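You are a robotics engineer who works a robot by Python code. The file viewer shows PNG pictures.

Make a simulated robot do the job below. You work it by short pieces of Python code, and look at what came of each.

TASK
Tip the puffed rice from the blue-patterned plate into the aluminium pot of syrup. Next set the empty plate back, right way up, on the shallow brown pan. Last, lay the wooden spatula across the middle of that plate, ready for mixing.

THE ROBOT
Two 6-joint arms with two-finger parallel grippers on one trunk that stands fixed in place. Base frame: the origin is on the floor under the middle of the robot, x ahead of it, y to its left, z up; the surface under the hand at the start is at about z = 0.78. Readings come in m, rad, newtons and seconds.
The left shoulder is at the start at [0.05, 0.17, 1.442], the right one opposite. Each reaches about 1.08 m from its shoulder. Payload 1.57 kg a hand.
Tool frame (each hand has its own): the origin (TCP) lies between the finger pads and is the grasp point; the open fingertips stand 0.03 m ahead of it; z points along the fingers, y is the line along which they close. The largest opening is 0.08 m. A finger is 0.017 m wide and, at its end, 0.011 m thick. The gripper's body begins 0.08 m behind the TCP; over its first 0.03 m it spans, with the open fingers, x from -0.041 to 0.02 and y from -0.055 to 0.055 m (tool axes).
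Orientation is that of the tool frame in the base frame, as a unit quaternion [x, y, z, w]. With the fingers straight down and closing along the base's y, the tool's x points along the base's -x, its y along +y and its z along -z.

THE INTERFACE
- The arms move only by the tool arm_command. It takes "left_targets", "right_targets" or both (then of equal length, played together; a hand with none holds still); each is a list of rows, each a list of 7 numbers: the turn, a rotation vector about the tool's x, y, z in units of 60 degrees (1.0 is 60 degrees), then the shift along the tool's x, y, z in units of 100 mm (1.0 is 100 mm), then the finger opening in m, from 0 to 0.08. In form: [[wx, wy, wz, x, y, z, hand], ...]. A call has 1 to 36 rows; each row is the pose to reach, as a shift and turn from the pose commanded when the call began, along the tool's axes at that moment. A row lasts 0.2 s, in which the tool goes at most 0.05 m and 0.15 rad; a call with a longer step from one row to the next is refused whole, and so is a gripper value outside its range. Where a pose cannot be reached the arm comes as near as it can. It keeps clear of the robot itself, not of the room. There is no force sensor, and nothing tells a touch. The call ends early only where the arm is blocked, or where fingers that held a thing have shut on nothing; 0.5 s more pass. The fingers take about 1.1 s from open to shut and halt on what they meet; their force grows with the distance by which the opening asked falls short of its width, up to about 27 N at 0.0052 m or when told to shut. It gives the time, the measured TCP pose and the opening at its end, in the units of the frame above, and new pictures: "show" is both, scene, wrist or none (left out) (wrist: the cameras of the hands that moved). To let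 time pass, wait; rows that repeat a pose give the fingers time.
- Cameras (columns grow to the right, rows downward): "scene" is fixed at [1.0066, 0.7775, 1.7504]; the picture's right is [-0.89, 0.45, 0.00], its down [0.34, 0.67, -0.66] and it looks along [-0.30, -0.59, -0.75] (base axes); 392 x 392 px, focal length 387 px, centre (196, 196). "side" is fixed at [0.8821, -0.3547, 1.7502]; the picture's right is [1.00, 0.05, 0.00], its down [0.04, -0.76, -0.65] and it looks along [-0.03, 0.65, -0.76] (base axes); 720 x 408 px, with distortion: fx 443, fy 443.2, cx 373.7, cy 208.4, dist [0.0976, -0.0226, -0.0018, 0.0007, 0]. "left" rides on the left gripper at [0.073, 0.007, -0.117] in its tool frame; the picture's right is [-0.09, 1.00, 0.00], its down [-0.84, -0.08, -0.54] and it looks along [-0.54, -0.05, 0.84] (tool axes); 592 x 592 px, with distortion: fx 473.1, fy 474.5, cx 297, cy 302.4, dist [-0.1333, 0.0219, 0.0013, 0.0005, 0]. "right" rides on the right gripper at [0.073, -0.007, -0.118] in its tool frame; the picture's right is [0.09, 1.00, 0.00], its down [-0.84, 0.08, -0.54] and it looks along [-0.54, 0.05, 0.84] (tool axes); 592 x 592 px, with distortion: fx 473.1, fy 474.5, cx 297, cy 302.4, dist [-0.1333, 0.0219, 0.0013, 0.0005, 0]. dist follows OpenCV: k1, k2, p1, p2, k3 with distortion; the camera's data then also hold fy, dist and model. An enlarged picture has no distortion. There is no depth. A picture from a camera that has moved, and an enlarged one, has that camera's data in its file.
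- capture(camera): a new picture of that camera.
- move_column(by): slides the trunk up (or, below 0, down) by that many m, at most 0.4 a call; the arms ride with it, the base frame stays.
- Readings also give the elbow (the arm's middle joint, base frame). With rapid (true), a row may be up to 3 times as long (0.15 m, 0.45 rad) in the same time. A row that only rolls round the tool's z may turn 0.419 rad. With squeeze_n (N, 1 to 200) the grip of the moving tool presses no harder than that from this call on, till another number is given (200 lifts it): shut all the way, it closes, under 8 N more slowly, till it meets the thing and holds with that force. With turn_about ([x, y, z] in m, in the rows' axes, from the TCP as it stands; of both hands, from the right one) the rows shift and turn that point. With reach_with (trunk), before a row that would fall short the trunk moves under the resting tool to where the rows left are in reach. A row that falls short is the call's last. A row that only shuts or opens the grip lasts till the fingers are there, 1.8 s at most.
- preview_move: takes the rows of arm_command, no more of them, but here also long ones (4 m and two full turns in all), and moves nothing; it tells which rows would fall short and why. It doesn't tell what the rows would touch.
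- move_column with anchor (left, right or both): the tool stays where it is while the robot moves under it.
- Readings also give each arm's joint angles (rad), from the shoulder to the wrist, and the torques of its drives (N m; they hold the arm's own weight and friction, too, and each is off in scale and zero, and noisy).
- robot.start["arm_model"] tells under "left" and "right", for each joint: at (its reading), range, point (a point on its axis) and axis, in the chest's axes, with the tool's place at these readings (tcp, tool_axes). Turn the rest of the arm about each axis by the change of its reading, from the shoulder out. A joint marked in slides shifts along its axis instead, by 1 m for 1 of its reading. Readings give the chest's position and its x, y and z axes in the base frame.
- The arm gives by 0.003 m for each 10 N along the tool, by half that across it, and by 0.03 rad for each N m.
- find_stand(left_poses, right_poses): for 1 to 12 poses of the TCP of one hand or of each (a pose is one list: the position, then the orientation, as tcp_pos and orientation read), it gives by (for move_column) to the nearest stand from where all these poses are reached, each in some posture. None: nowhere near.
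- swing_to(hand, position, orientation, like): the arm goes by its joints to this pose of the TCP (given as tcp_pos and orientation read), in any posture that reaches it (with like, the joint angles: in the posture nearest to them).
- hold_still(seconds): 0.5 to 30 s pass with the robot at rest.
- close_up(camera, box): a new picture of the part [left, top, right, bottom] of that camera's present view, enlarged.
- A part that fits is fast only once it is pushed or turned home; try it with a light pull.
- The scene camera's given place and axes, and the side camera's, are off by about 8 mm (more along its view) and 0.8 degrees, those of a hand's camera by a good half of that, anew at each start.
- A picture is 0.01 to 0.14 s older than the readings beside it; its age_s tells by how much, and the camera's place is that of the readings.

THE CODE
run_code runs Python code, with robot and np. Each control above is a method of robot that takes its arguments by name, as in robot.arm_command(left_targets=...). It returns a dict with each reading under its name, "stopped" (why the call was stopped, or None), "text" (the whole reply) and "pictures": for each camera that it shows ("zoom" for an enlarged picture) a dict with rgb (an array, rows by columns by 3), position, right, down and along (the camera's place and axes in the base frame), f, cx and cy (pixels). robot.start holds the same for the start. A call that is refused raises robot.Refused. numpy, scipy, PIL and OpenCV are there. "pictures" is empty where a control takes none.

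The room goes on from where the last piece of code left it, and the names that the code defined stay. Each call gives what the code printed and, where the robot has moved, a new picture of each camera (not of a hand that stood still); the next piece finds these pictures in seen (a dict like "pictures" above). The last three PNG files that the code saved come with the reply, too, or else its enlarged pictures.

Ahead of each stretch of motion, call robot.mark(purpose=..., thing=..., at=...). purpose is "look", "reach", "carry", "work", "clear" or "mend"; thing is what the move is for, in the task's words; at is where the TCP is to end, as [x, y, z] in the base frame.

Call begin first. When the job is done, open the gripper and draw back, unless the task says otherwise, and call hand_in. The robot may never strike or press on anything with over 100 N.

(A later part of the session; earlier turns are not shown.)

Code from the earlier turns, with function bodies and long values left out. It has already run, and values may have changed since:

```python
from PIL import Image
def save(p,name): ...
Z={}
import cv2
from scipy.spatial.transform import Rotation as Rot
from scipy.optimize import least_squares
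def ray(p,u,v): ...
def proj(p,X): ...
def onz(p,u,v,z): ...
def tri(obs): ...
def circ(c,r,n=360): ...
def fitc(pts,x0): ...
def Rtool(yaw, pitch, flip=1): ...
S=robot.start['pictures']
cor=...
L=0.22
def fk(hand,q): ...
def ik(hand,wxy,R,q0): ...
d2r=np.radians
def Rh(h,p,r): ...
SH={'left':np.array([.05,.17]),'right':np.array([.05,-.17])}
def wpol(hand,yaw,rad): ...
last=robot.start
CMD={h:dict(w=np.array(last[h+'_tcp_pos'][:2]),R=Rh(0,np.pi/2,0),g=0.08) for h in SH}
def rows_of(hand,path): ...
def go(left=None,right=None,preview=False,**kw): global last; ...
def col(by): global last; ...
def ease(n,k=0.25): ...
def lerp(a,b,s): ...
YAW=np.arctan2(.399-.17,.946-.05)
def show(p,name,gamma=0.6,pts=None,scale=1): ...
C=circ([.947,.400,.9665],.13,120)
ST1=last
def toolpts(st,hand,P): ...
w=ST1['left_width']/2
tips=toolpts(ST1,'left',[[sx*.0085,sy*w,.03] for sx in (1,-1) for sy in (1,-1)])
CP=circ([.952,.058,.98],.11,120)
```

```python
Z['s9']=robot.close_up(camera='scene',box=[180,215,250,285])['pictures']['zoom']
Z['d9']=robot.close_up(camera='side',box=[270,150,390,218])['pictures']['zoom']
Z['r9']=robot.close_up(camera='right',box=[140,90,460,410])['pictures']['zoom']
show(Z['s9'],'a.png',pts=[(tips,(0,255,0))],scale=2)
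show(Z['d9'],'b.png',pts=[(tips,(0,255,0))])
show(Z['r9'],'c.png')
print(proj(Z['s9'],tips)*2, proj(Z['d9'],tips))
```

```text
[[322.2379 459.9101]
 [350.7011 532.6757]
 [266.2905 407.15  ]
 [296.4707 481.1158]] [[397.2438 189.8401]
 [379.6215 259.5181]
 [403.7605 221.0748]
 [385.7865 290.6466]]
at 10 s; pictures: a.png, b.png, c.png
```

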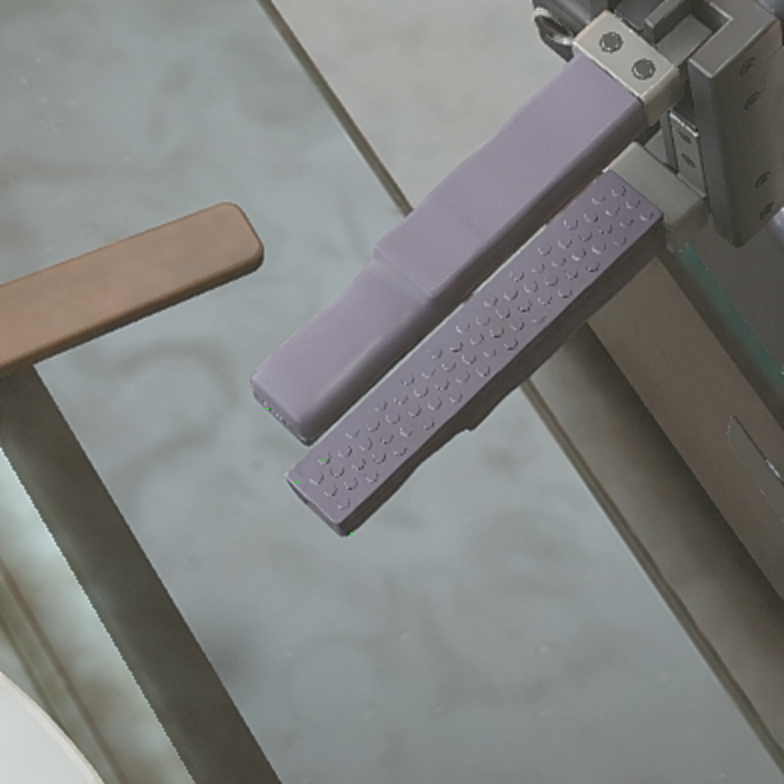

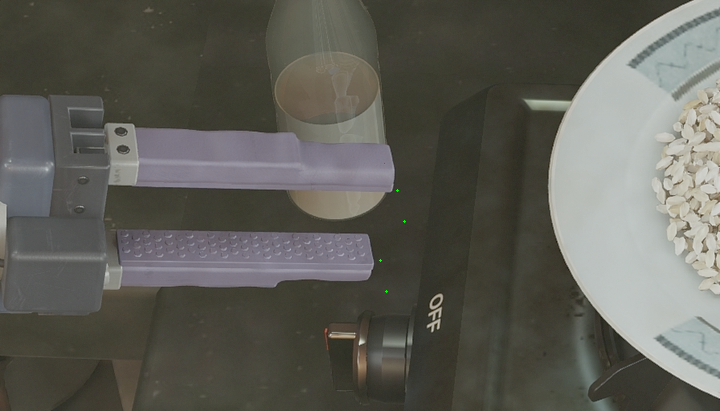

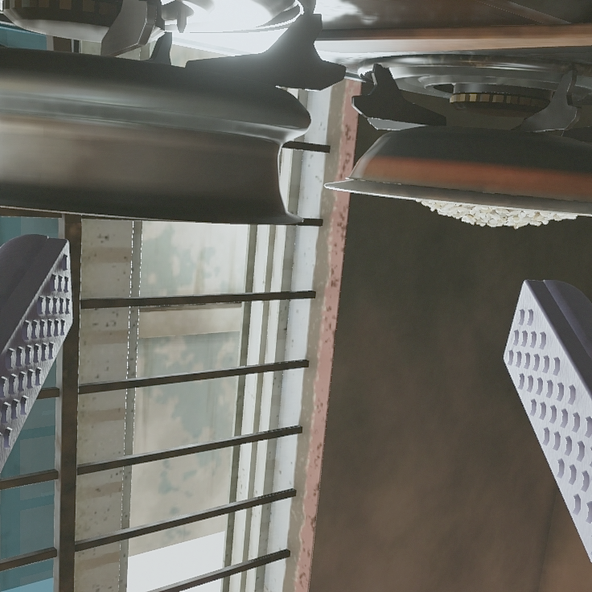

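```python
Z['l0']=S['left']
CI={'s':0,'d':1,'l':2,'r':3}; F0={'s':386.6,'d':443,'l':473.1,'r':473.1}
def corr(p,c,x):
    d=x[6*CI[c]:6*CI[c]+6]; M=np.stack([p['right'],p['down'],p['along']],1)
    q=dict(p); q['position']=p['position']+M@d[:3]; M2=M@Rot.from_rotvec(d[3:]).as_matrix()
    q['right'],q['down'],q['along']=M2.T; return q
tipobs=[('l5','left',ST1,[(1,1,491,264),(1,-1,91,302),(-1,1,494,405),(-1,-1,118,440)]),
('r8','left',ST1,[(1,1,248,402),(-1,1,197,402),(-1,-1,278,216)]),
('s9','left',ST1,[(1,-1,169.3,261.3),(-1,-1,143.3,237.8),(1,1,153.3,222.3),(-1,1,126,197.3)]),
('d9','left',ST1,[(1,-1,368,234),(-1,-1,374,263),(-1,1,392,192)]),
('r9','right',ST1,[(1,-1,68,239),(-1,-1,73,322),(1,1,525,279),(-1,1,503,358)]),
('l0','left',robot.start,[(1,-1,164,232),(1,1,424,208),(-1,-1,176,274),(-1,1,422,255)])]
def edge_refine(p,c,r,guess_pts):
    return guess_pts
plate_e={'s1':[(190,98),(319,215),(39,240),(170,365)],'d1':[(350,57),(204,162),(517,180),(370,284)],
 'l1':[(240,151),(541,340),(310,503),(47,397),(136,170)],
 'l5':[(379,541),(479,20),(472,220),(447,410),(254,120),(285,350)],
 'r5':[(30,319),(540,367),(300,351)],'r6':[(434,392),(200,384)],'d9':[(550,180),(690,0),(700,396)]}
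pot_e={'s2':[(205,45),(328,130),(49,168),(165,250)],'d2':[(350,39),(218,160),(503,170),(365,297)],
 'r2':[(340,157),(543,315),(79,385),(265,548)],'r7':[(49,390),(536,429),(280,420)],'l6':[(485,86),(499,260),(480,570),(428,300)]}
pan_e={'r5':[(61,307),(509,349)],'r6':[(367,352)],'r8':[(105,133)],'l5':[(229,20),(246,170),(262,280)]}
pts=[[(c,*uv) for c,uv in zip(['s1','d1','l1'],l)] for l in cor.values()]
pts+=[[('s1',124,122),('d1',378,275),('l5',415,460)],[('s1',136,143),('d1',375,256),('l5',386,364)],
      [('s2',74,217),('d2',488,128),('r2',310,538)],
      [('s9',125,115),('l3',47,80),('d4',60,207)]]
P0=[tri([(Z[k],u,v) for k,u,v in l])[0] for l in pts]
def cdist(p,c,uvs):
    U=proj(p,circ(c[:3],c[3],720)); out=[]
    A=U;B=np.roll(U,-1,0);D=B-A
    for uv in uvs:
        t=np.clip(((uv-A)*D).sum(1)/(D*D).sum(1),0,1); E=uv-(A+t[:,None]*D); n=np.linalg.norm(E,axis=1); i=n.argmin()
        out.append(n[i]*np.sign(D[i,0]*E[i,1]-D[i,1]*E[i,0]))
    return np.array(out)
sig=np.r_[[.006,.006,.01,.01,.01,.01]*2,[.004,.004,.006,.007,.007,.007]*2]
def BAres(x,verbose=False):
    r=[x[:24]/sig,[(x[24]-.028)/.003,(x[25]-.0085)/.0003,(x[26]-.001)/.001]]
    Q={k:corr(p,k[0],x) for k,p in Z.items() if k[0] in CI}
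    sc={k:F0[k[0]]/Q[k]['f']/0.5 for k in Q}
    for k,h,st,l in tipobs:
        for sx,sy,u,v in l:
            X=toolpts(st,h,[[sx*x[25],sy*(st[h+'_width']/2+x[26]),x[24]]])
            r.append((proj(Q[k],X)[0]-[u,v])*sc[k])
            if verbose: print('tip',k,r[-1])
    for j,e in enumerate((plate_e,pot_e,pan_e)):
        for k,l in e.items():
            r.append(cdist(Q[k],x[27+4*j:31+4*j],np.array(l,float))*sc[k])
            if verbose: print('circ',j,k,r[-1])
    r.append((x[35:37]-x[27:29])/.003)
    for j,l in enumerate(pts):
        for k,u,v in l:
            r.append((proj(Q[k],x[39+3*j:42+3*j])[0]-[u,v])*sc[k])
            if verbose and np.abs(r[-1]).max()>1.5: print('pt',j,k,r[-1])
    return np.concatenate(r)
x0=np.r_[np.zeros(24),.027,.0085,.001,.947,.4,.96,.13,.952,.056,.975,.11,.947,.4,.952,.114,np.ravel(P0)]
sol=least_squares(BAres,x0,x_scale=.01,loss='soft_l1',max_nfev=30); BX=sol.x
BAres(BX,True)
print(BX[:24].reshape(4,6)); print('tip',BX[24:27]); print(BX[27:39].reshape(3,4)); PP=BX[39:].reshape(-1,3); print(np.c_[PP,np.hypot(*(PP[:,:2]-BX[27:29]).T)])
print('sd',np.sqrt(np.diag(np.linalg.inv(sol.jac.T@sol.jac)))[24:39])
```

```text
tip l5 [-5.4204  0.3859]
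tip l5 [-0.9717 -1.0082]
tip l5 [-5.1454  0.5987]
tip l5 [-1.9092 -1.0408]
tip r8 [ 0.6396 -1.8667]
tip r8 [ 0.1272 -2.182 ]
tip r8 [ 0.6085 -2.2507]
tip s9 [0.2466 0.9238]
tip s9 [0.1623 0.4498]
tip s9 [0.5259 1.2635]
tip s9 [0.5978 1.111 ]
tip d9 [0.3719 0.0521]
tip d9 [0.2909 0.376 ]
tip d9 [ 0.5283 -0.1232]
tip r9 [ 0.2511 -0.5502]
tip r9 [-0.9028 -0.4422]
tip r9 [-0.2724  0.9344]
tip r9 [0.7522 0.5716]
tip l0 [32.1347 -2.9732]
tip l0 [20.6618  1.6849]
tip l0 [28.7167  1.4724]
tip l0 [18.8459 -0.2309]
circ 0 s1 [-0.6803 -0.4679 -0.7871  0.2617]
circ 0 d1 [-0.5849 -0.2616 -0.0549 -0.1657]
circ 0 l1 [-0.0504  0.2925 -0.3058 -0.028  -0.2802]
circ 0 l5 [ 0.0454 -1.2727  1.3358  2.8055 -0.5353  0.7989]
circ 0 r5 [-0.103  -1.5816 -0.6044]
circ 0 r6 [-1.4906 -0.6651]
circ 0 d9 [-0.2229 -0.157   1.8751]
circ 1 s2 [-0.5786  0.9413 -0.2115 -0.9904]
circ 1 d2 [-0.255  -0.1309 -0.1906 -0.1422]
circ 1 r2 [-0.1365  0.3572 -0.684   0.4355]
circ 1 r7 [-0.9634  0.0237  2.672 ]
circ 1 l6 [-0.4083  0.9343  3.1881  0.5998]
circ 2 r5 [-0.1913 -0.7213]
circ 2 r6 [-0.8792]
circ 2 r8 [-1.0058]
circ 2 l5 [-0.6639 -1.0533  1.0228]
pt 9 s1 [-0.2804  1.7805]
[[ 0.0029  0.0017  0.0011  0.0006 -0.0001  0.0029]
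 [ 0.0033  0.0035 -0.0022 -0.0066  0.001  -0.0042]
 [-0.004  -0.      0.0102 -0.0032  0.0132  0.006 ]
 [-0.0024  0.0016  0.0104  0.0082  0.0038 -0.0036]]
tip [0.0299 0.0082 0.0008]
[[0.9504 0.3979 0.958  0.1301]
 [0.9556 0.0554 0.9739 0.1103]
 [0.9518 0.3998 0.9503 0.115 ]]
[[0.8486 0.4632 0.9567 0.1209]
 [0.8708 0.4502 0.9483 0.0953]
 [0.9354 0.5178 0.9561 0.1209]
 [0.9378 0.4935 0.9509 0.0965]
 [1.0395 0.4794 0.9565 0.1208]
 [1.0223 0.4619 0.9502 0.0963]
 [1.0702 0.3817 0.9566 0.1209]
 [1.0456 0.3856 0.9497 0.096 ]
 [0.9637 0.2777 0.9575 0.1209]
 [0.9616 0.303  0.9505 0.0955]
 [1.0578 0.088  0.9718 0.328 ]
 [0.6996 0.2209 0.8714 0.3069]]
sd [0.0007 0.0001 0.0002 0.0008 0.0004 0.0004 0.0003 0.0004 0.0005 0.0006
 0.0003 0.0034 0.0021 0.0008 0.0027]
at 10 s; pictures: none, as the robot has not moved
```

```python
for st,p in ((robot.start,S['left']),(ST1,Z['l5'])):
    R=Rot.from_quat(st['left_orientation']).as_matrix()
    print(R.T@(p['position']-st['left_tcp_pos']), R.T@p['right'],R.T@p['along'], st['left_orientation'], st['left_joint angles'])
    print('fk',fk('left',st['left_joint angles'])[0]+st['chest position'],st['left_tcp_pos'])
print('cmd',np.r_[CMD['left']['w'],1.0415]+L*CMD['left']['R'][:,2])
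tipobs=tipobs[:5]
sol=least_squares(BAres,BX,x_scale=.01,loss='soft_l1',max_nfev=30); BX=sol.x
BAres(BX,True)
print(BX[:24].reshape(4,6)); print('tip',BX[24:27]); print(BX[27:39].reshape(3,4)); PP=BX[39:].reshape(-1,3); print(np.c_[PP,np.hypot(*(PP[:,:2]-BX[27:29]).T)])
```

```text
[ 0.0724  0.0053 -0.118 ] [-0.0899  0.996   0.0034] [-0.5386 -0.0515  0.841 ] [0.001, 1.0, 0.001, 0.0] [0.614, 0.0, 0.126, 0.127, 0.0, -1.571, -0.614]
fk [0.5841 0.5466 1.222 ] [0.5838, 0.548, 1.2204]
[ 0.072   0.0096 -0.1176] [-0.093   0.9956 -0.0006] [-0.5397 -0.0499  0.8404] [0.483, 0.624, 0.485, 0.378] [0.248, 0.0, 0.044, 0.044, -0.01, -0.244, -1.559]
fk [0.7293 0.3417 0.9898] [0.7294, 0.3422, 0.9876]
cmd [0.7316 0.3442 0.9883]
tip l5 [0.0338 0.0809]
tip l5 [ 0.5677 -1.1703]
tip l5 [-0.0618  1.3711]
tip l5 [-0.2901 -0.183 ]
tip r8 [ 0.6472 -1.305 ]
tip r8 [ 0.1981 -1.6112]
tip r8 [ 0.5287 -1.5812]
tip s9 [0.3442 0.6687]
tip s9 [0.2781 0.2241]
tip s9 [0.6119 1.0214]
tip s9 [0.7029 0.8991]
tip d9 [ 0.2942 -0.1567]
tip d9 [0.2251 0.1382]
tip d9 [ 0.4157 -0.3307]
tip r9 [ 0.2816 -0.2851]
tip r9 [-0.8433 -0.4178]
tip r9 [-0.4     0.8215]
tip r9 [0.8029 0.2779]
circ 0 s1 [-0.5494 -0.3808 -0.6339  0.2993]
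circ 0 d1 [-0.6011 -0.2138  0.1202 -0.1041]
circ 0 l1 [ 0.0075 -0.0097 -0.0783 -0.1099 -0.3595]
circ 0 l5 [-0.0591 -2.0567  0.7983  2.4851 -0.5471  0.804 ]
circ 0 r5 [-0.0823 -1.4788 -0.8661]
circ 0 r6 [-1.3919 -0.9915]
circ 0 d9 [-0.1744 -0.1379  1.8834]
circ 1 s2 [-0.5628  0.7481 -0.1321 -1.1439]
circ 1 d2 [-0.2446 -0.1413 -0.2687 -0.3293]
circ 1 r2 [-0.0728  0.193  -0.3924  0.1361]
circ 1 r7 [-0.9306  0.0751  1.8315]
circ 1 l6 [-0.0205  0.8839  3.2634  0.7536]
circ 2 r5 [-0.0082 -0.5904]
circ 2 r6 [-0.6941]
circ 2 r8 [-0.8247]
circ 2 l5 [-0.7711 -1.0317  1.146 ]
pt 9 s1 [-0.2798  1.7684]
[[ 0.0028  0.0022  0.0022  0.0003 -0.0003  0.0036]
 [ 0.0035  0.0029 -0.0014 -0.0075  0.0011 -0.0026]
 [-0.0045 -0.0009  0.0129 -0.0053  0.0131  0.0052]
 [-0.0024  0.0016  0.0108  0.0096  0.0035 -0.0029]]
tip [0.0303 0.0082 0.0008]
[[0.9507 0.3977 0.9573 0.13  ]
 [0.9556 0.0555 0.9731 0.1103]
 [0.9521 0.3999 0.9497 0.1149]]
[[0.849  0.4629 0.956  0.1208]
 [0.8711 0.4499 0.9477 0.0951]
 [0.9358 0.5174 0.9552 0.1206]
 [0.9381 0.4931 0.9501 0.0962]
 [1.0399 0.479  0.9556 0.1207]
 [1.0227 0.4616 0.9494 0.0962]
 [1.0705 0.3815 0.9559 0.1209]
 [1.046  0.3854 0.949  0.0961]
 [0.9639 0.2776 0.9566 0.1209]
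 [0.9618 0.3028 0.9497 0.0956]
 [1.0578 0.0879 0.9709 0.3279]
 [0.7006 0.2215 0.8712 0.306 ]]
at 10 s; pictures: none, as the robot has not moved
```

```python
PLC=BX[27:31].copy(); POT=BX[31:35].copy(); PAN=BX[35:39].copy()
robot.mark(purpose='reach',thing='blue-patterned plate',at=[0.810,0.362,0.960])
col(-0.028)
c=CMD['left']; D=np.array([0.0744,0.018])
r=go([(c['w']+D*s,c['R'],0.04+(0.016-0.04)*s) for s in ease(7,.4)])
ST2=last
Y={}
Y['l']=robot.close_up(camera='left',box=[215,160,375,320])['pictures']['zoom']
Y['r']=robot.close_up(camera='right',box=[440,170,530,260])['pictures']['zoom']
Y['d']=robot.close_up(camera='side',box=[310,155,430,223])['pictures']['zoom']
w=ST2['left_width']/2+.0008
tips=toolpts(ST2,'left',[[sx*.0082,sy*w,.0303] for sx in (1,-1) for sy in (1,-1)])
print(tips, np.hypot(*(tips[:,:2]-PLC[:2]).T))
for k in Y: show(corr(Y[k],k,BX),k+'.png',pts=[(tips,(255,0,0)),(circ(PLC[:3],PLC[3],180),(0,255,0)),(circ(PAN[:3],PAN[3],180),(0,0,255))])
```

```text
t: 11.4
left_tcp_pos: [0.7296, 0.3439, 0.9606]
left_orientation: [0.483, 0.623, 0.485, 0.378]
left_width: 0.0392
left_joint angles: [0.25, 0.0, 0.044, 0.044, -0.005, -0.243, -1.566]
left_joint torques: [0.31, 0.01, -0.05, 0.42, -0.04, 0.87, 0.01]
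left_elbow: [0.4254, 0.2662, 1.0161]
right_tcp_pos: [0.6275, -0.0946, 0.9496]
right_orientation: [-0.275, 0.756, 0.203, 0.558]
right_width: 0.0801
right_joint angles: [0.143, 0.0, 0.002, 0.017, 1.18, -0.88, -1.314]
right_joint torques: [-0.16, -0.07, 0.27, -0.08, 0.73, 0.14, 0.05]
right_elbow: [0.3644, -0.2173, 1.0142]
trunk travel left (down, up): [-0.519, 0.451]
chest position: [0.0008, 0.0012, 1.0133]
chest axes: [[1.0, 0.0, -0.0002], [0.0, 1.0, -0.0001], [0.0002, 0.0001, 1.0]]
left 7 rows; max step 0.0153 0
t: 13.2
left_tcp_pos: [0.8043, 0.3632, 0.9609]
left_orientation: [0.485, 0.621, 0.488, 0.376]
left_width: 0.0176
left_joint angles: [0.248, 0.0, 0.082, 0.082, -0.016, -0.243, -1.56]
left_joint torques: [0.14, 0.01, -0.32, -0.23, -0.07, 1.01, -0.02]
left_elbow: [0.4999, 0.2838, 1.0155]
right_tcp_pos: [0.6276, -0.0946, 0.9495]
right_orientation: [-0.275, 0.756, 0.203, 0.558]
right_width: 0.0801
right_joint angles: [0.143, 0.0, 0.002, 0.017, 1.18, -0.88, -1.312]
right_joint torques: [0.16, -0.06, 0.16, -0.23, 0.83, 0.18, 0.01]
right_elbow: [0.3644, -0.2173, 1.0142]
left joints allow a turn about the tool's z of: [1.396, -4.538]
trunk travel left (down, up): [-0.519, 0.451]
chest position: [0.0009, 0.0013, 1.0133]
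chest axes: [[1.0, 0.0, -0.0003], [0.0, 1.0, -0.0002], [0.0003, 0.0002, 1.0]]
[[0.833  0.379  0.963 ]
 [0.8285 0.3779 0.9443]
 [0.8371 0.3631 0.9629]
 [0.8325 0.3621 0.9442]] [0.1192 0.1238 0.1188 0.1234]
at 13 s; pictures: scene, right, left, side, l.png, r.png, d.png
```

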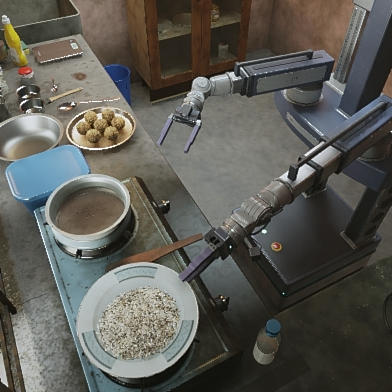

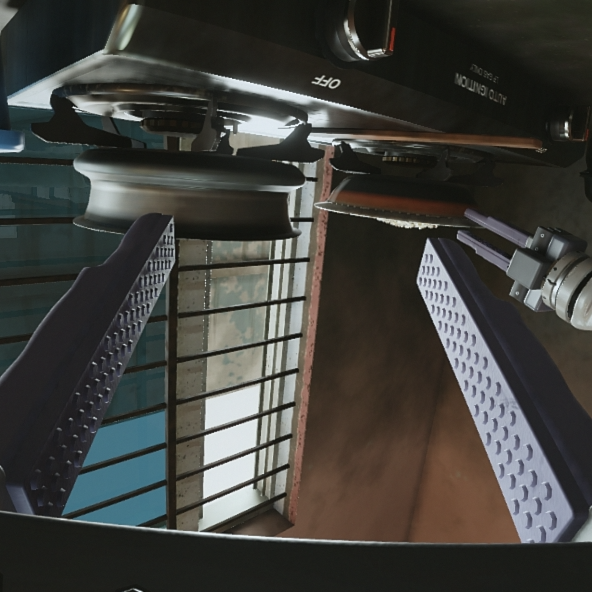

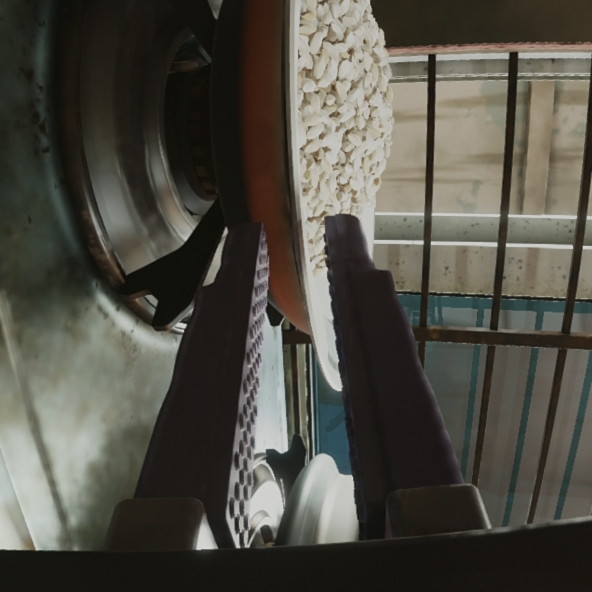

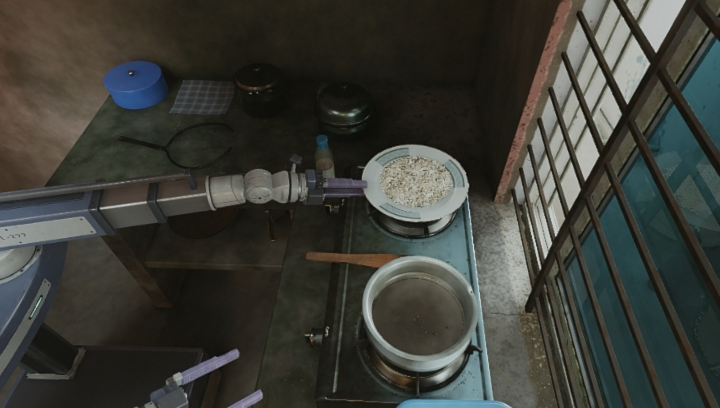

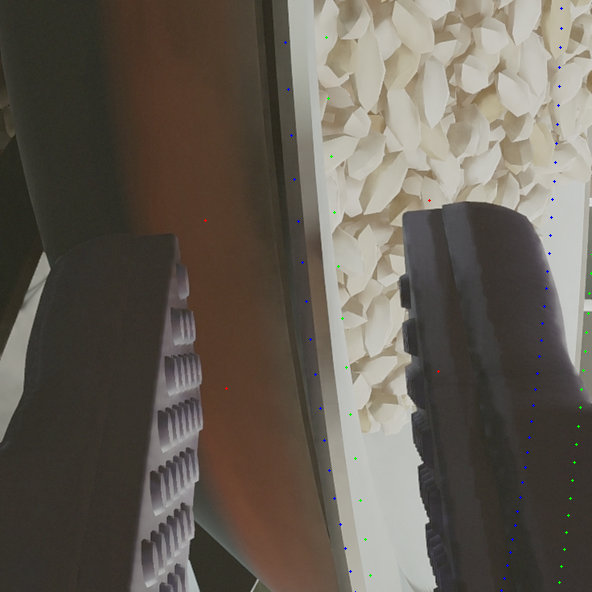

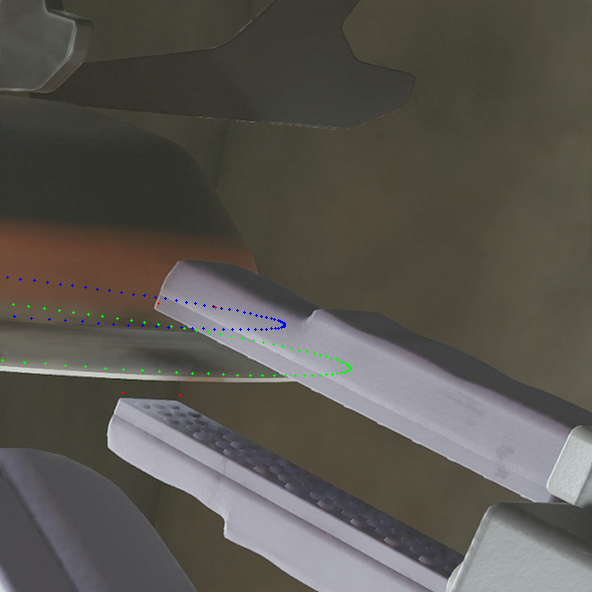

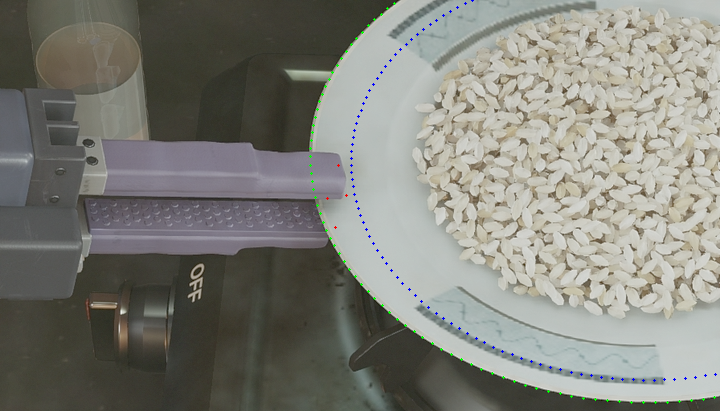

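```python
c=CMD['left']; u=np.array([np.cos(YAW),np.sin(YAW)])
RG=Rh(YAW,d2r(13.35),np.pi/2); WG=c['w']+u*0.0050
r=go([(WG,RG,0.016),(WG,RG,0.0)])
Y['l']=robot.close_up(camera='left',box=[215,160,375,320])['pictures']['zoom']
Y['r']=robot.close_up(camera='right',box=[305,100,515,310])['pictures']['zoom']
Y['d']=robot.close_up(camera='side',box=[310,155,430,223])['pictures']['zoom']
for k in Y: show(corr(Y[k],k,BX),k+'.png',pts=[(circ(PLC[:3],PLC[3],90),(0,255,0)),(circ(PAN[:3],PAN[3],90),(0,0,255))])
ST3=last; G0=robot.capture(camera='left')['pictures']['left']
```

```text
left 2 rows; max step 0.0061 0.011
t: 14.5
left_tcp_pos: [0.8085, 0.3617, 0.9625]
left_orientation: [0.482, 0.622, 0.488, 0.378]
left_width: 0.0026
left_joint angles: [0.248, 0.0, 0.086, 0.086, -0.014, -0.237, -1.555]
left_joint torques: [0.75, -0.02, -0.15, -0.65, -0.1, 0.95, -0.16]
left_elbow: [0.5063, 0.2857, 1.0155]
right_tcp_pos: [0.6276, -0.0946, 0.9495]
right_orientation: [-0.275, 0.756, 0.203, 0.558]
right_width: 0.0801
right_joint angles: [0.143, 0.0, 0.002, 0.017, 1.18, -0.88, -1.312]
right_joint torques: [0.17, -0.07, 0.18, -0.23, 0.84, 0.17, -0.01]
right_elbow: [0.3644, -0.2173, 1.0142]
left joints allow a turn about the tool's z of: [1.396, -4.538]
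trunk travel left (down, up): [-0.519, 0.451]
chest position: [0.0009, 0.0012, 1.0133]
chest axes: [[1.0, 0.0, -0.0003], [0.0, 1.0, -0.0001], [0.0003, 0.0001, 1.0]]
at 15 s; pictures: scene, left, side, l.png, r.png, d.png
```

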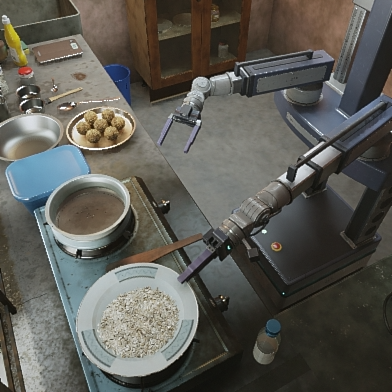

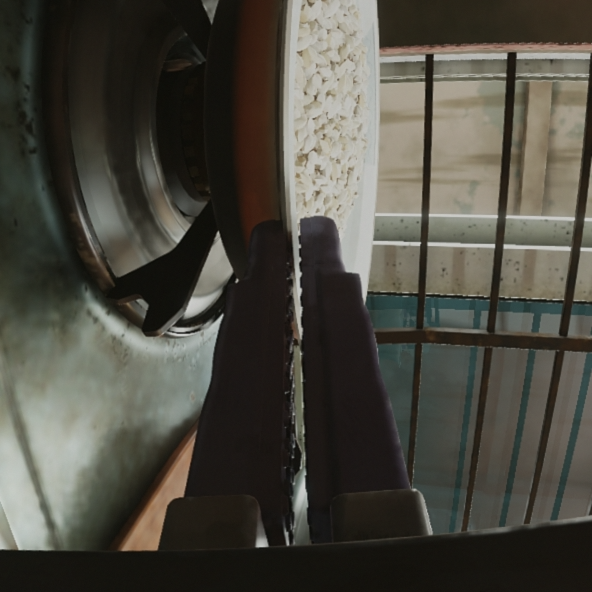

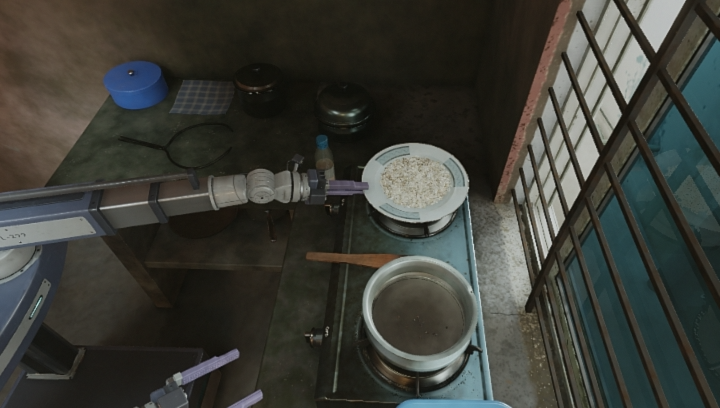

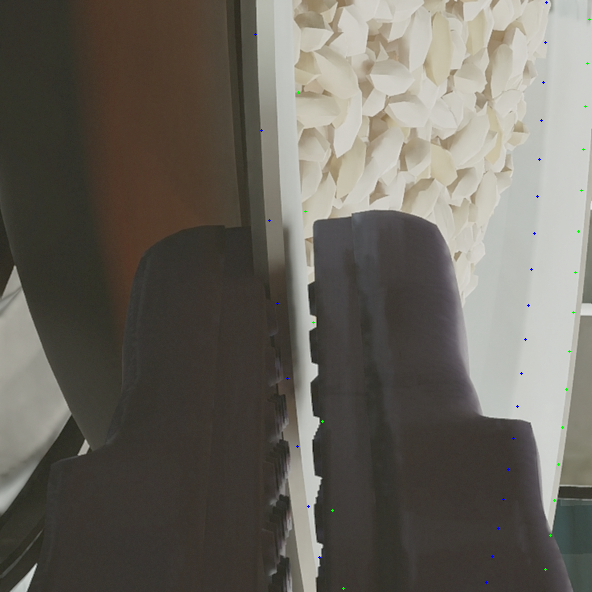

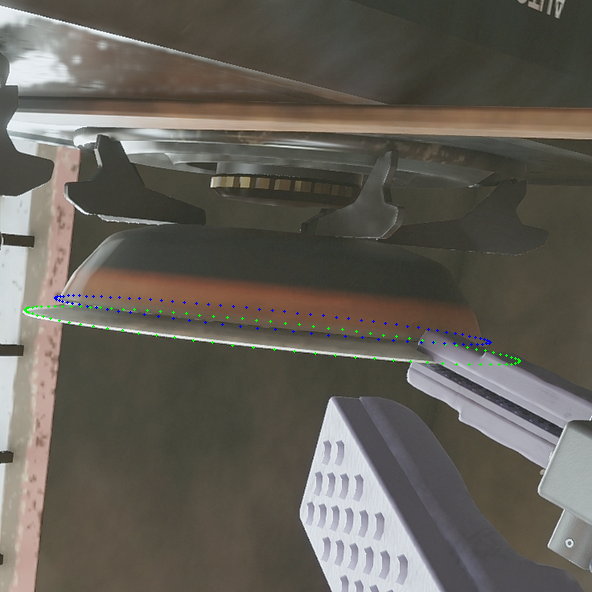

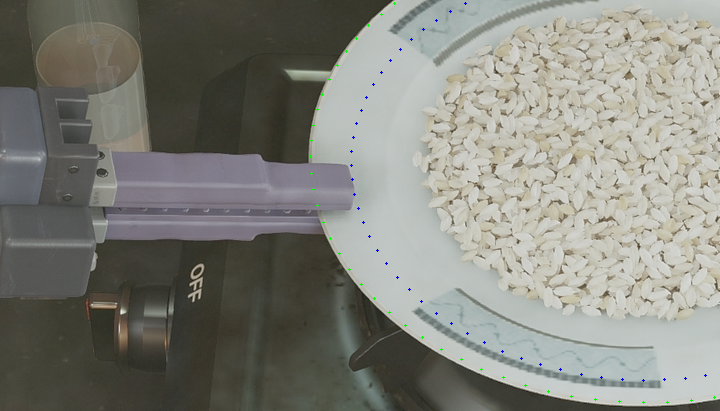

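```python
robot.mark(purpose='carry',thing='blue-patterned plate',at=[0.809,0.362,0.993])
col(0.03)
ST4=last
Y['l']=robot.close_up(camera='left',box=[215,160,375,320])['pictures']['zoom']
Y['r']=robot.close_up(camera='right',box=[305,80,515,290])['pictures']['zoom']
Y['d']=robot.close_up(camera='side',box=[345,115,485,255])['pictures']['zoom']
for k in Y: show(corr(Y[k],k,BX),k+'.png',pts=[(circ(PLC[:3]+[0,0,.03],PLC[3],90),(0,255,0)),(circ(PAN[:3],PAN[3],90),(0,0,255))])
```

```text
t: 15.7
left_tcp_pos: [0.8107, 0.3622, 0.9911]
left_orientation: [0.482, 0.622, 0.487, 0.379]
left_width: 0.0025
left_joint angles: [0.248, 0.0, 0.086, 0.086, -0.012, -0.237, -1.555]
left_joint torques: [0.45, -0.02, -0.29, 0.12, -0.1, 1.84, 0.01]
left_elbow: [0.506, 0.2848, 1.0426]
right_tcp_pos: [0.6267, -0.095, 0.98]
right_orientation: [-0.275, 0.756, 0.203, 0.558]
right_width: 0.0801
right_joint angles: [0.143, 0.0, 0.002, 0.017, 1.182, -0.88, -1.314]
right_joint torques: [-0.21, -0.05, 0.27, 0.1, 0.89, 0.21, -0.03]
right_elbow: [0.3662, -0.2133, 1.046]
trunk travel left (down, up): [-0.549, 0.421]
chest position: [0.0011, 0.0002, 1.0433]
chest axes: [[1.0, 0.0, -0.0005], [0.0, 1.0, -0.0003], [0.0005, 0.0003, 1.0]]
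at 16 s; pictures: scene, right, left, side, l.png, r.png, d.png
```

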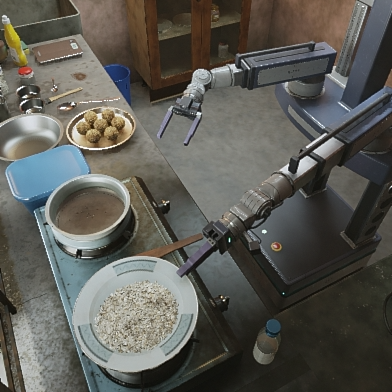

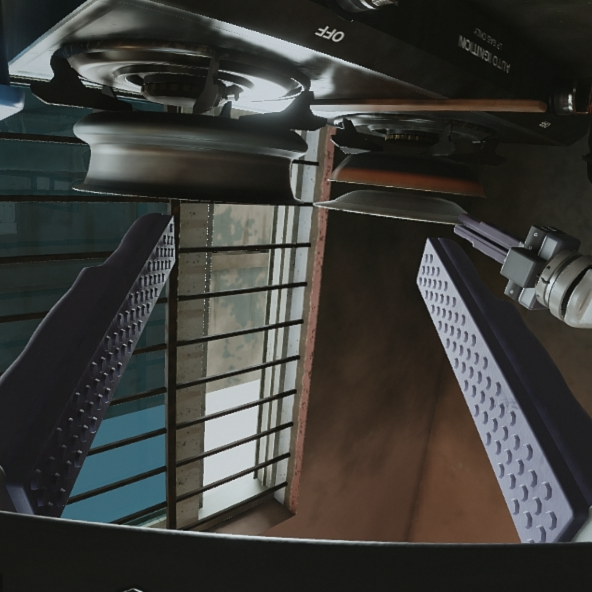

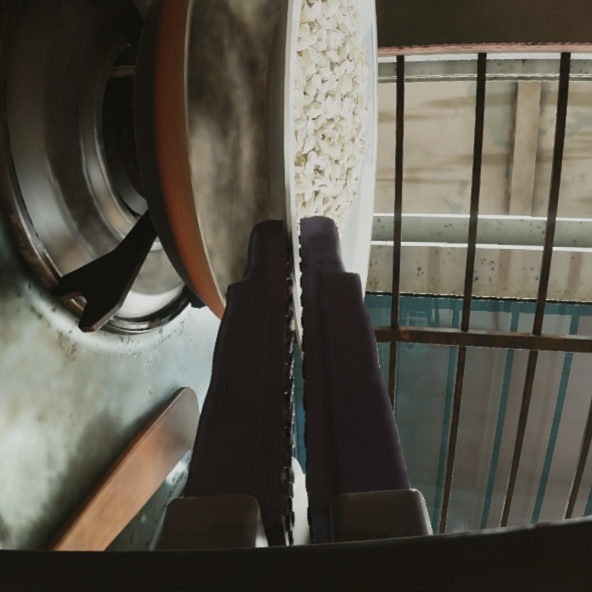

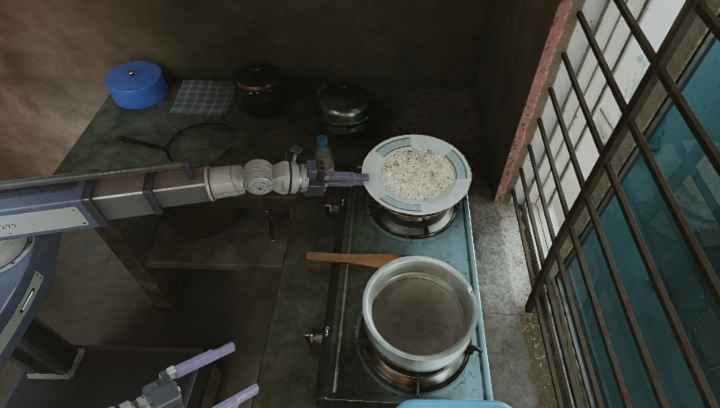

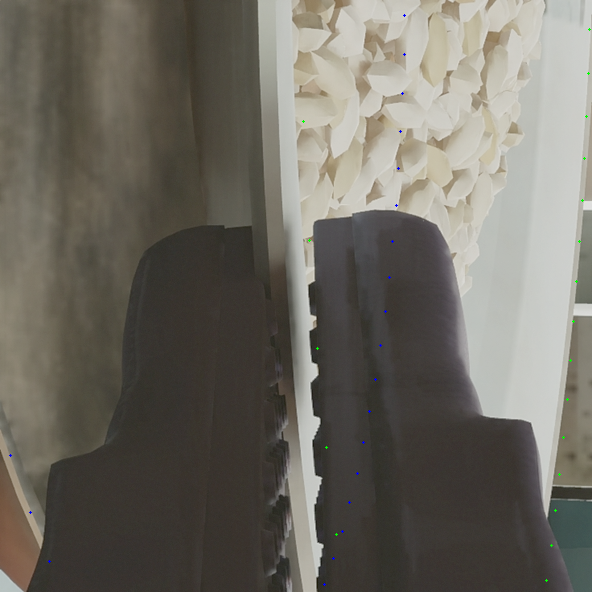

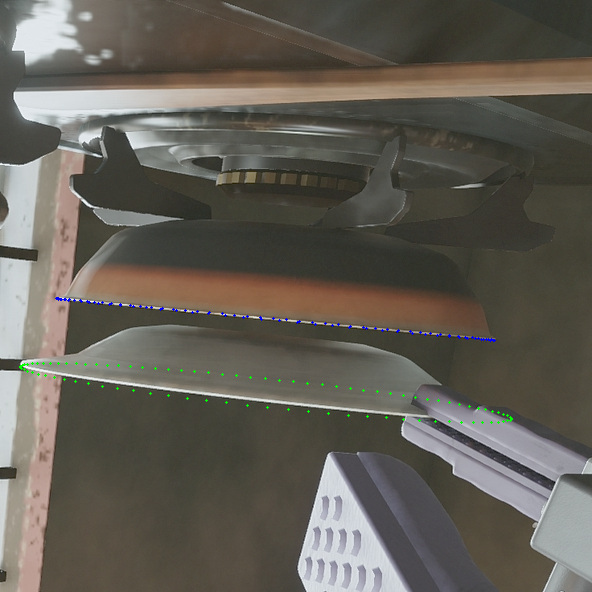

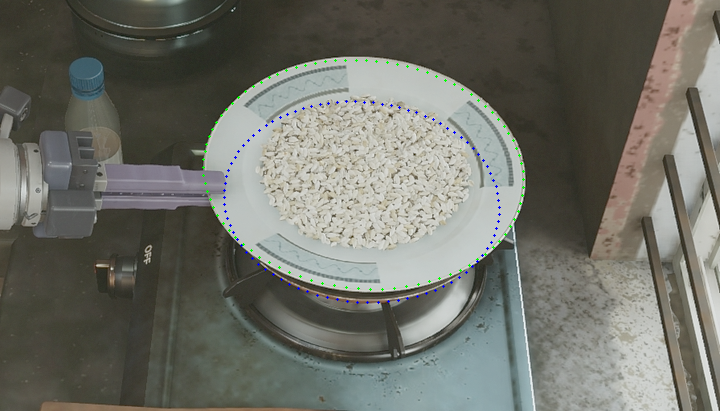

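```python
Q={k:corr(p,k[0],BX) for k,p in Z.items() if k[0] in CI}
print('syrup',tri([(Q['s2'],130,196),(Q['d2'],427,217)]),tri([(Q['s2'],247,171),(Q['d2'],307,190),(Q['r2'],293,257)]))
print('inner r',[np.linalg.norm(onz(Q['d2'],u,v,.968)[:2]-POT[:2]) for u,v in [(232,165),(365,285),(490,170)]])
OFF=np.array([-0.002,-0.0013])   # measured minus commanded
WZ=1.0437
cen=np.array([0.9515,0.398,0.9865])-np.r_[CMD['left']['w']+OFF,WZ]
Rz=lambda a:Rot.from_euler('z',a).as_matrix(); Rx=lambda a:Rot.from_euler('x',a).as_matrix()
cenA=Rz(-YAW)@cen; RGA=Rz(-YAW)@RG; print('centre in arm frame',cenA)
def pour_pose(th,back):
    lip=Rx(th)@(cenA+[0,-.13,0])+[0,-back,0]
    v=POT[:2]-OFF-SH['left']; D=np.linalg.norm(v)
    return np.arctan2(v[1],v[0])-np.arcsin(lip[1]/D), np.sqrt(D*D-lip[1]**2)-lip[0]
def pose(y,rad,th,g=0.): return (wpol('left',y,rad),Rz(y)@Rx(th)@RGA,g)
prof=np.vstack([circ([0,0,z],r,120) for r,z in [(.13,-.003),(.12,-.006),(.11,-.0085),(.097,-.012),(.085,-.019),(.07,-.026),(.05,-.026),(.03,-.026),(.01,-.026)]])
rim=np.vstack([circ(POT[:3],r,180) for r in (.098,.104,.11)])
from scipy.spatial import cKDTree
T=cKDTree(rim)
for th in (0,10,20,25,30,35,40,45,50,60,70):
    y,rad=pour_pose(d2r(th),.008); W=np.r_[wpol('left',y,rad)+OFF,WZ+.068]; M=Rz(y)@Rx(d2r(th))
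    print(th,round(np.degrees(y),2),round(rad,3),'lip',W+M@(cenA+[0,-.13,0]),'clear',round(T.query(W+(prof+cenA)@M.T)[0].min(),4))
wl=CMD['left']['w']-SH['left']; yG=np.arctan2(wl[1],wl[0]); rG=np.linalg.norm(wl); print(yG,YAW,rG)
n=24; sc=np.r_[ease(16,.45),np.ones(8)]; stt=np.r_[np.zeros(11),ease(13,.4)]
P1=[]
for a,b in zip(sc,stt):
    th=d2r(25)*b; y,rad=pour_pose(th,.008)
    P1.append(pose(lerp(yG,y,a),lerp(rG,rad,a),th))
t=go(P1,preview=True)
```

```text
syrup (array([1.0141, 0.0369, 0.9136]), [0.0001, 0.0001]) (array([0.9176, 0.0558, 0.9131]), [0.0007, 0.0004, 0.0004])
inner r [np.float64(0.09938951822326314), np.float64(0.09916324787078226), np.float64(0.10109336859189456)]
centre in arm frame [ 0.3606 -0.0006 -0.0572]
0 1.61 0.543 lip [0.9554 0.0635 1.0545] clear 0.0554
10 0.85 0.545 lip [0.9555 0.0635 1.0327] clear 0.0469
20 -0.13 0.547 lip [0.9556 0.0635 1.0133] clear 0.0405
25 -0.69 0.548 lip [0.9557 0.0635 1.0047] clear 0.0384
30 -1.3 0.549 lip [0.9558 0.0635 0.9969] clear 0.0368
35 -1.95 0.55 lip [0.9559 0.0635 0.9899] clear 0.0325
40 -2.64 0.551 lip [0.956  0.0635 0.9839] clear 0.029
45 -3.35 0.552 lip [0.9561 0.0635 0.9789] clear 0.0264
50 -4.09 0.553 lip [0.9562 0.0635 0.9749] clear 0.0248
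60 -5.62 0.554 lip [0.9564 0.0635 0.97  ] clear 0.024
70 -7.18 0.554 lip [0.9566 0.0635 0.9694] clear 0.0263
0.24850293140295218 0.25022382876754423 0.5715409835150896
left 24 rows; max step 0.016 0.047
every row is in reach
at 16 s; pictures: scene, side
```

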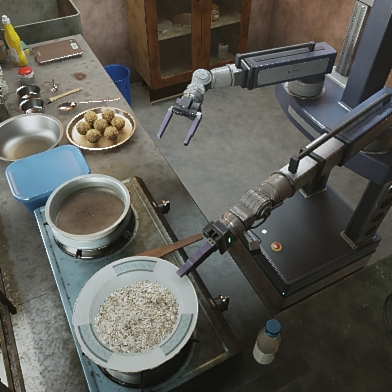

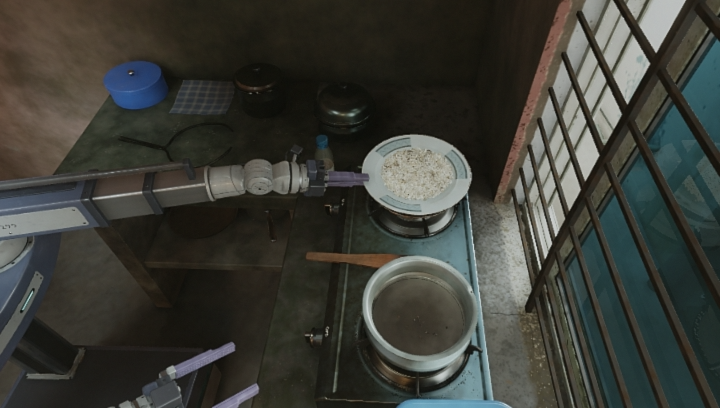

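```python
robot.mark(purpose='carry',thing='blue-patterned plate of puffed rice to the aluminium pot',at=[0.812,0.182,1.058])
col(0.06); WZ+=0.06
r=go(P1)
def look3(rbox=[60,0,400,340],dbox=[335,190,505,380],sbox=[20,130,180,290]):
    Y['r']=robot.close_up(camera='right',box=rbox)['pictures']['zoom']
    Y['d']=robot.close_up(camera='side',box=dbox)['pictures']['zoom']
    Y['s']=robot.close_up(camera='scene',box=sbox)['pictures']['zoom']
look3()
```

```text
t: 16.9
left_tcp_pos: [0.8106, 0.3633, 1.0514]
left_orientation: [0.482, 0.621, 0.488, 0.38]
left_width: 0.0025
left_joint angles: [0.248, 0.0, 0.086, 0.086, -0.012, -0.237, -1.557]
left_joint torques: [0.07, -0.05, -0.19, -0.26, -0.02, 1.87, -0.02]
left_elbow: [0.5063, 0.2838, 1.1018]
right_tcp_pos: [0.6264, -0.0962, 1.0397]
right_orientation: [-0.275, 0.755, 0.204, 0.559]
right_width: 0.0801
right_joint angles: [0.145, 0.0, 0.002, 0.017, 1.183, -0.881, -1.316]
right_joint torques: [0.44, -0.06, 0.24, -0.12, 0.92, 0.21, -0.05]
right_elbow: [0.3693, -0.2144, 1.103]
trunk travel left (down, up): [-0.609, 0.361]
chest position: [0.0004, 0.0011, 1.1023]
chest axes: [[1.0, 0.0, -0.0006], [0.0, 1.0, -0.0003], [0.0006, 0.0003, 1.0]]
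left 24 rows; max step 0.016 0.047
t: 21.9
left_tcp_pos: [0.8117, 0.1805, 1.056]
left_orientation: [0.638, 0.447, 0.544, 0.31]
left_width: 0.0025
left_joint angles: [-0.017, 0.0, 0.073, 0.073, -0.466, -0.241, -1.536]
left_joint torques: [-0.31, -0.02, -0.26, 0.18, -0.16, 1.56, 0.01]
left_elbow: [0.496, 0.1637, 1.1007]
right_tcp_pos: [0.626, -0.096, 1.0396]
right_orientation: [-0.275, 0.755, 0.204, 0.559]
right_width: 0.0801
right_joint angles: [0.143, 0.0, 0.002, 0.017, 1.183, -0.88, -1.316]
right_joint torques: [0.2, -0.06, 0.06, -0.04, 0.83, 0.17, 0.0]
right_elbow: [0.3636, -0.2166, 1.1036]
left joints allow a turn about the tool's z of: [1.396, -4.538]
trunk travel left (down, up): [-0.609, 0.361]
chest position: [0.0004, 0.0007, 1.1023]
chest axes: [[1.0, 0.0, -0.0005], [0.0, 1.0, 0.0001], [0.0005, -0.0001, 1.0]]
at 22 s; pictures: scene, right, left, side, 063_zoom.png, 064_zoom.png, 065_zoom.png
```

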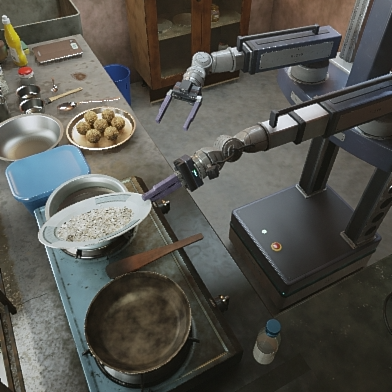

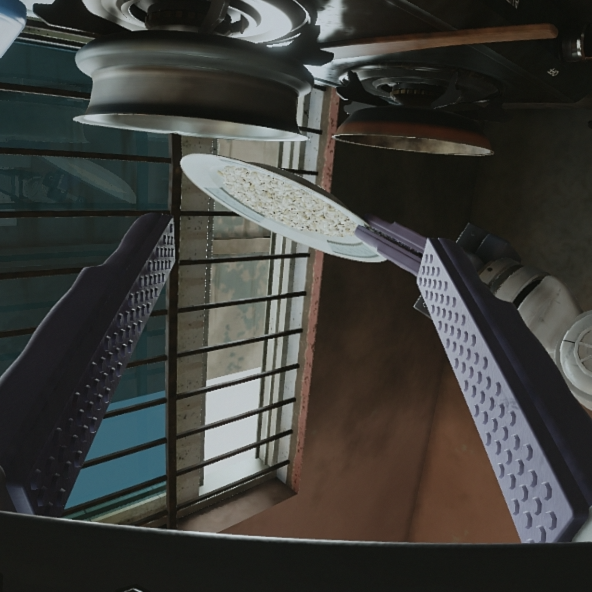

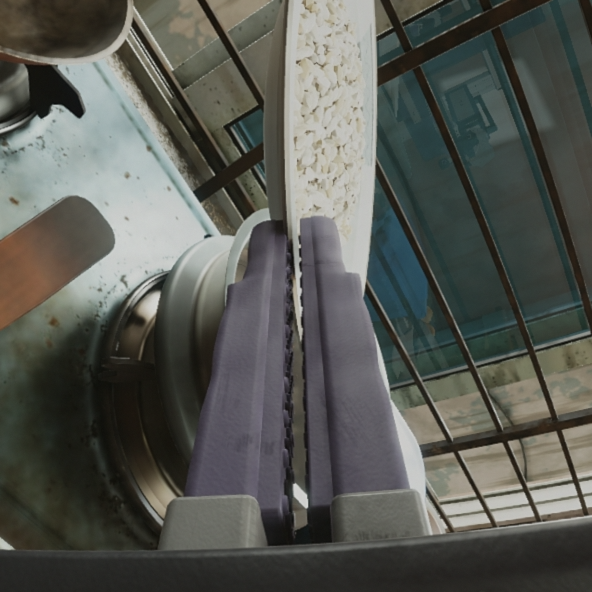

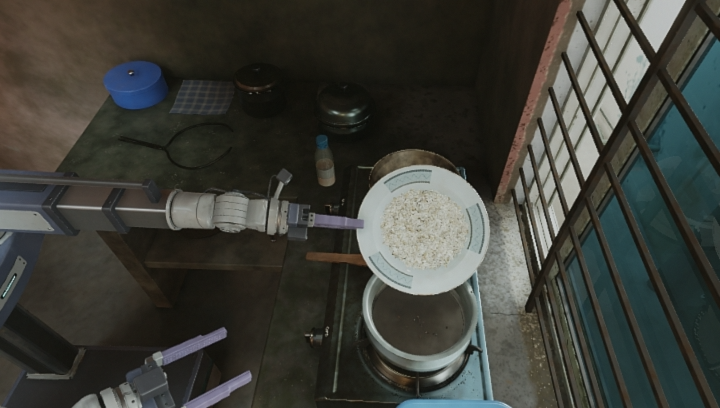

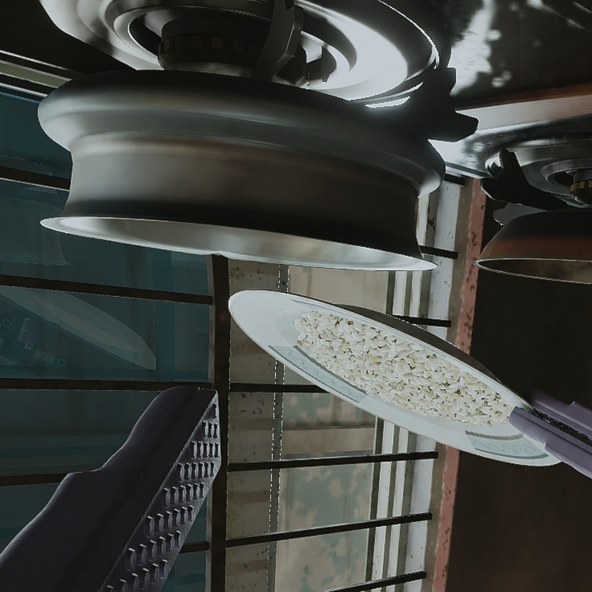

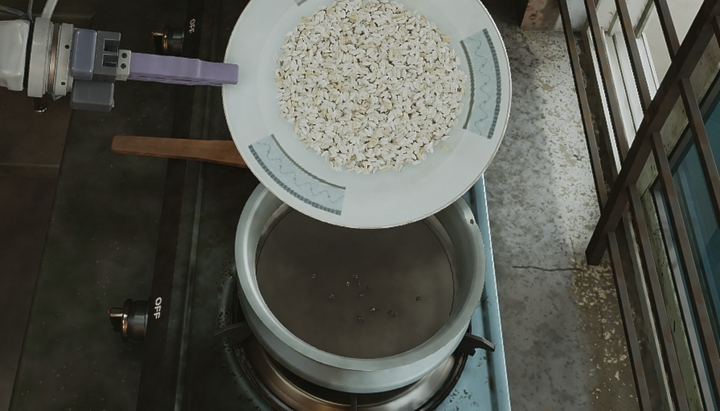

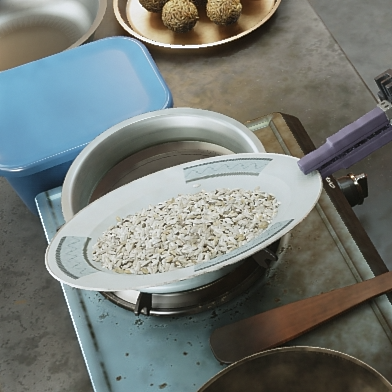

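```python
def plate_now():
    c=CMD['left']; M=c['R']@RGA.T
    return np.r_[c['w']+OFF,WZ]+(circ([0,0,0],.13,90)+cenA)@M.T
show(corr(Y['d'],'d',BX),'a.png',gamma=1,pts=[(plate_now(),(255,0,0)),(circ(POT[:3],POT[3],90),(0,255,0))])
show(corr(Y['r'],'r',BX),'b.png',gamma=1,pts=[(plate_now(),(255,0,0)),(circ(POT[:3],POT[3],90),(0,255,0))])
SP=corr(robot.close_up(camera='scene',box=[70,225,220,375])['pictures']['zoom'],'s',BX)
SL=corr(seen['left'],'l',BX); SR=corr(seen['right'],'r',BX)
show(SP,'c.png',gamma=.7,scale=2,pts=[(circ(PAN[:3],PAN[3],90),(0,255,0))])
```

```text
at 23 s; pictures: a.png, b.png, c.png
```

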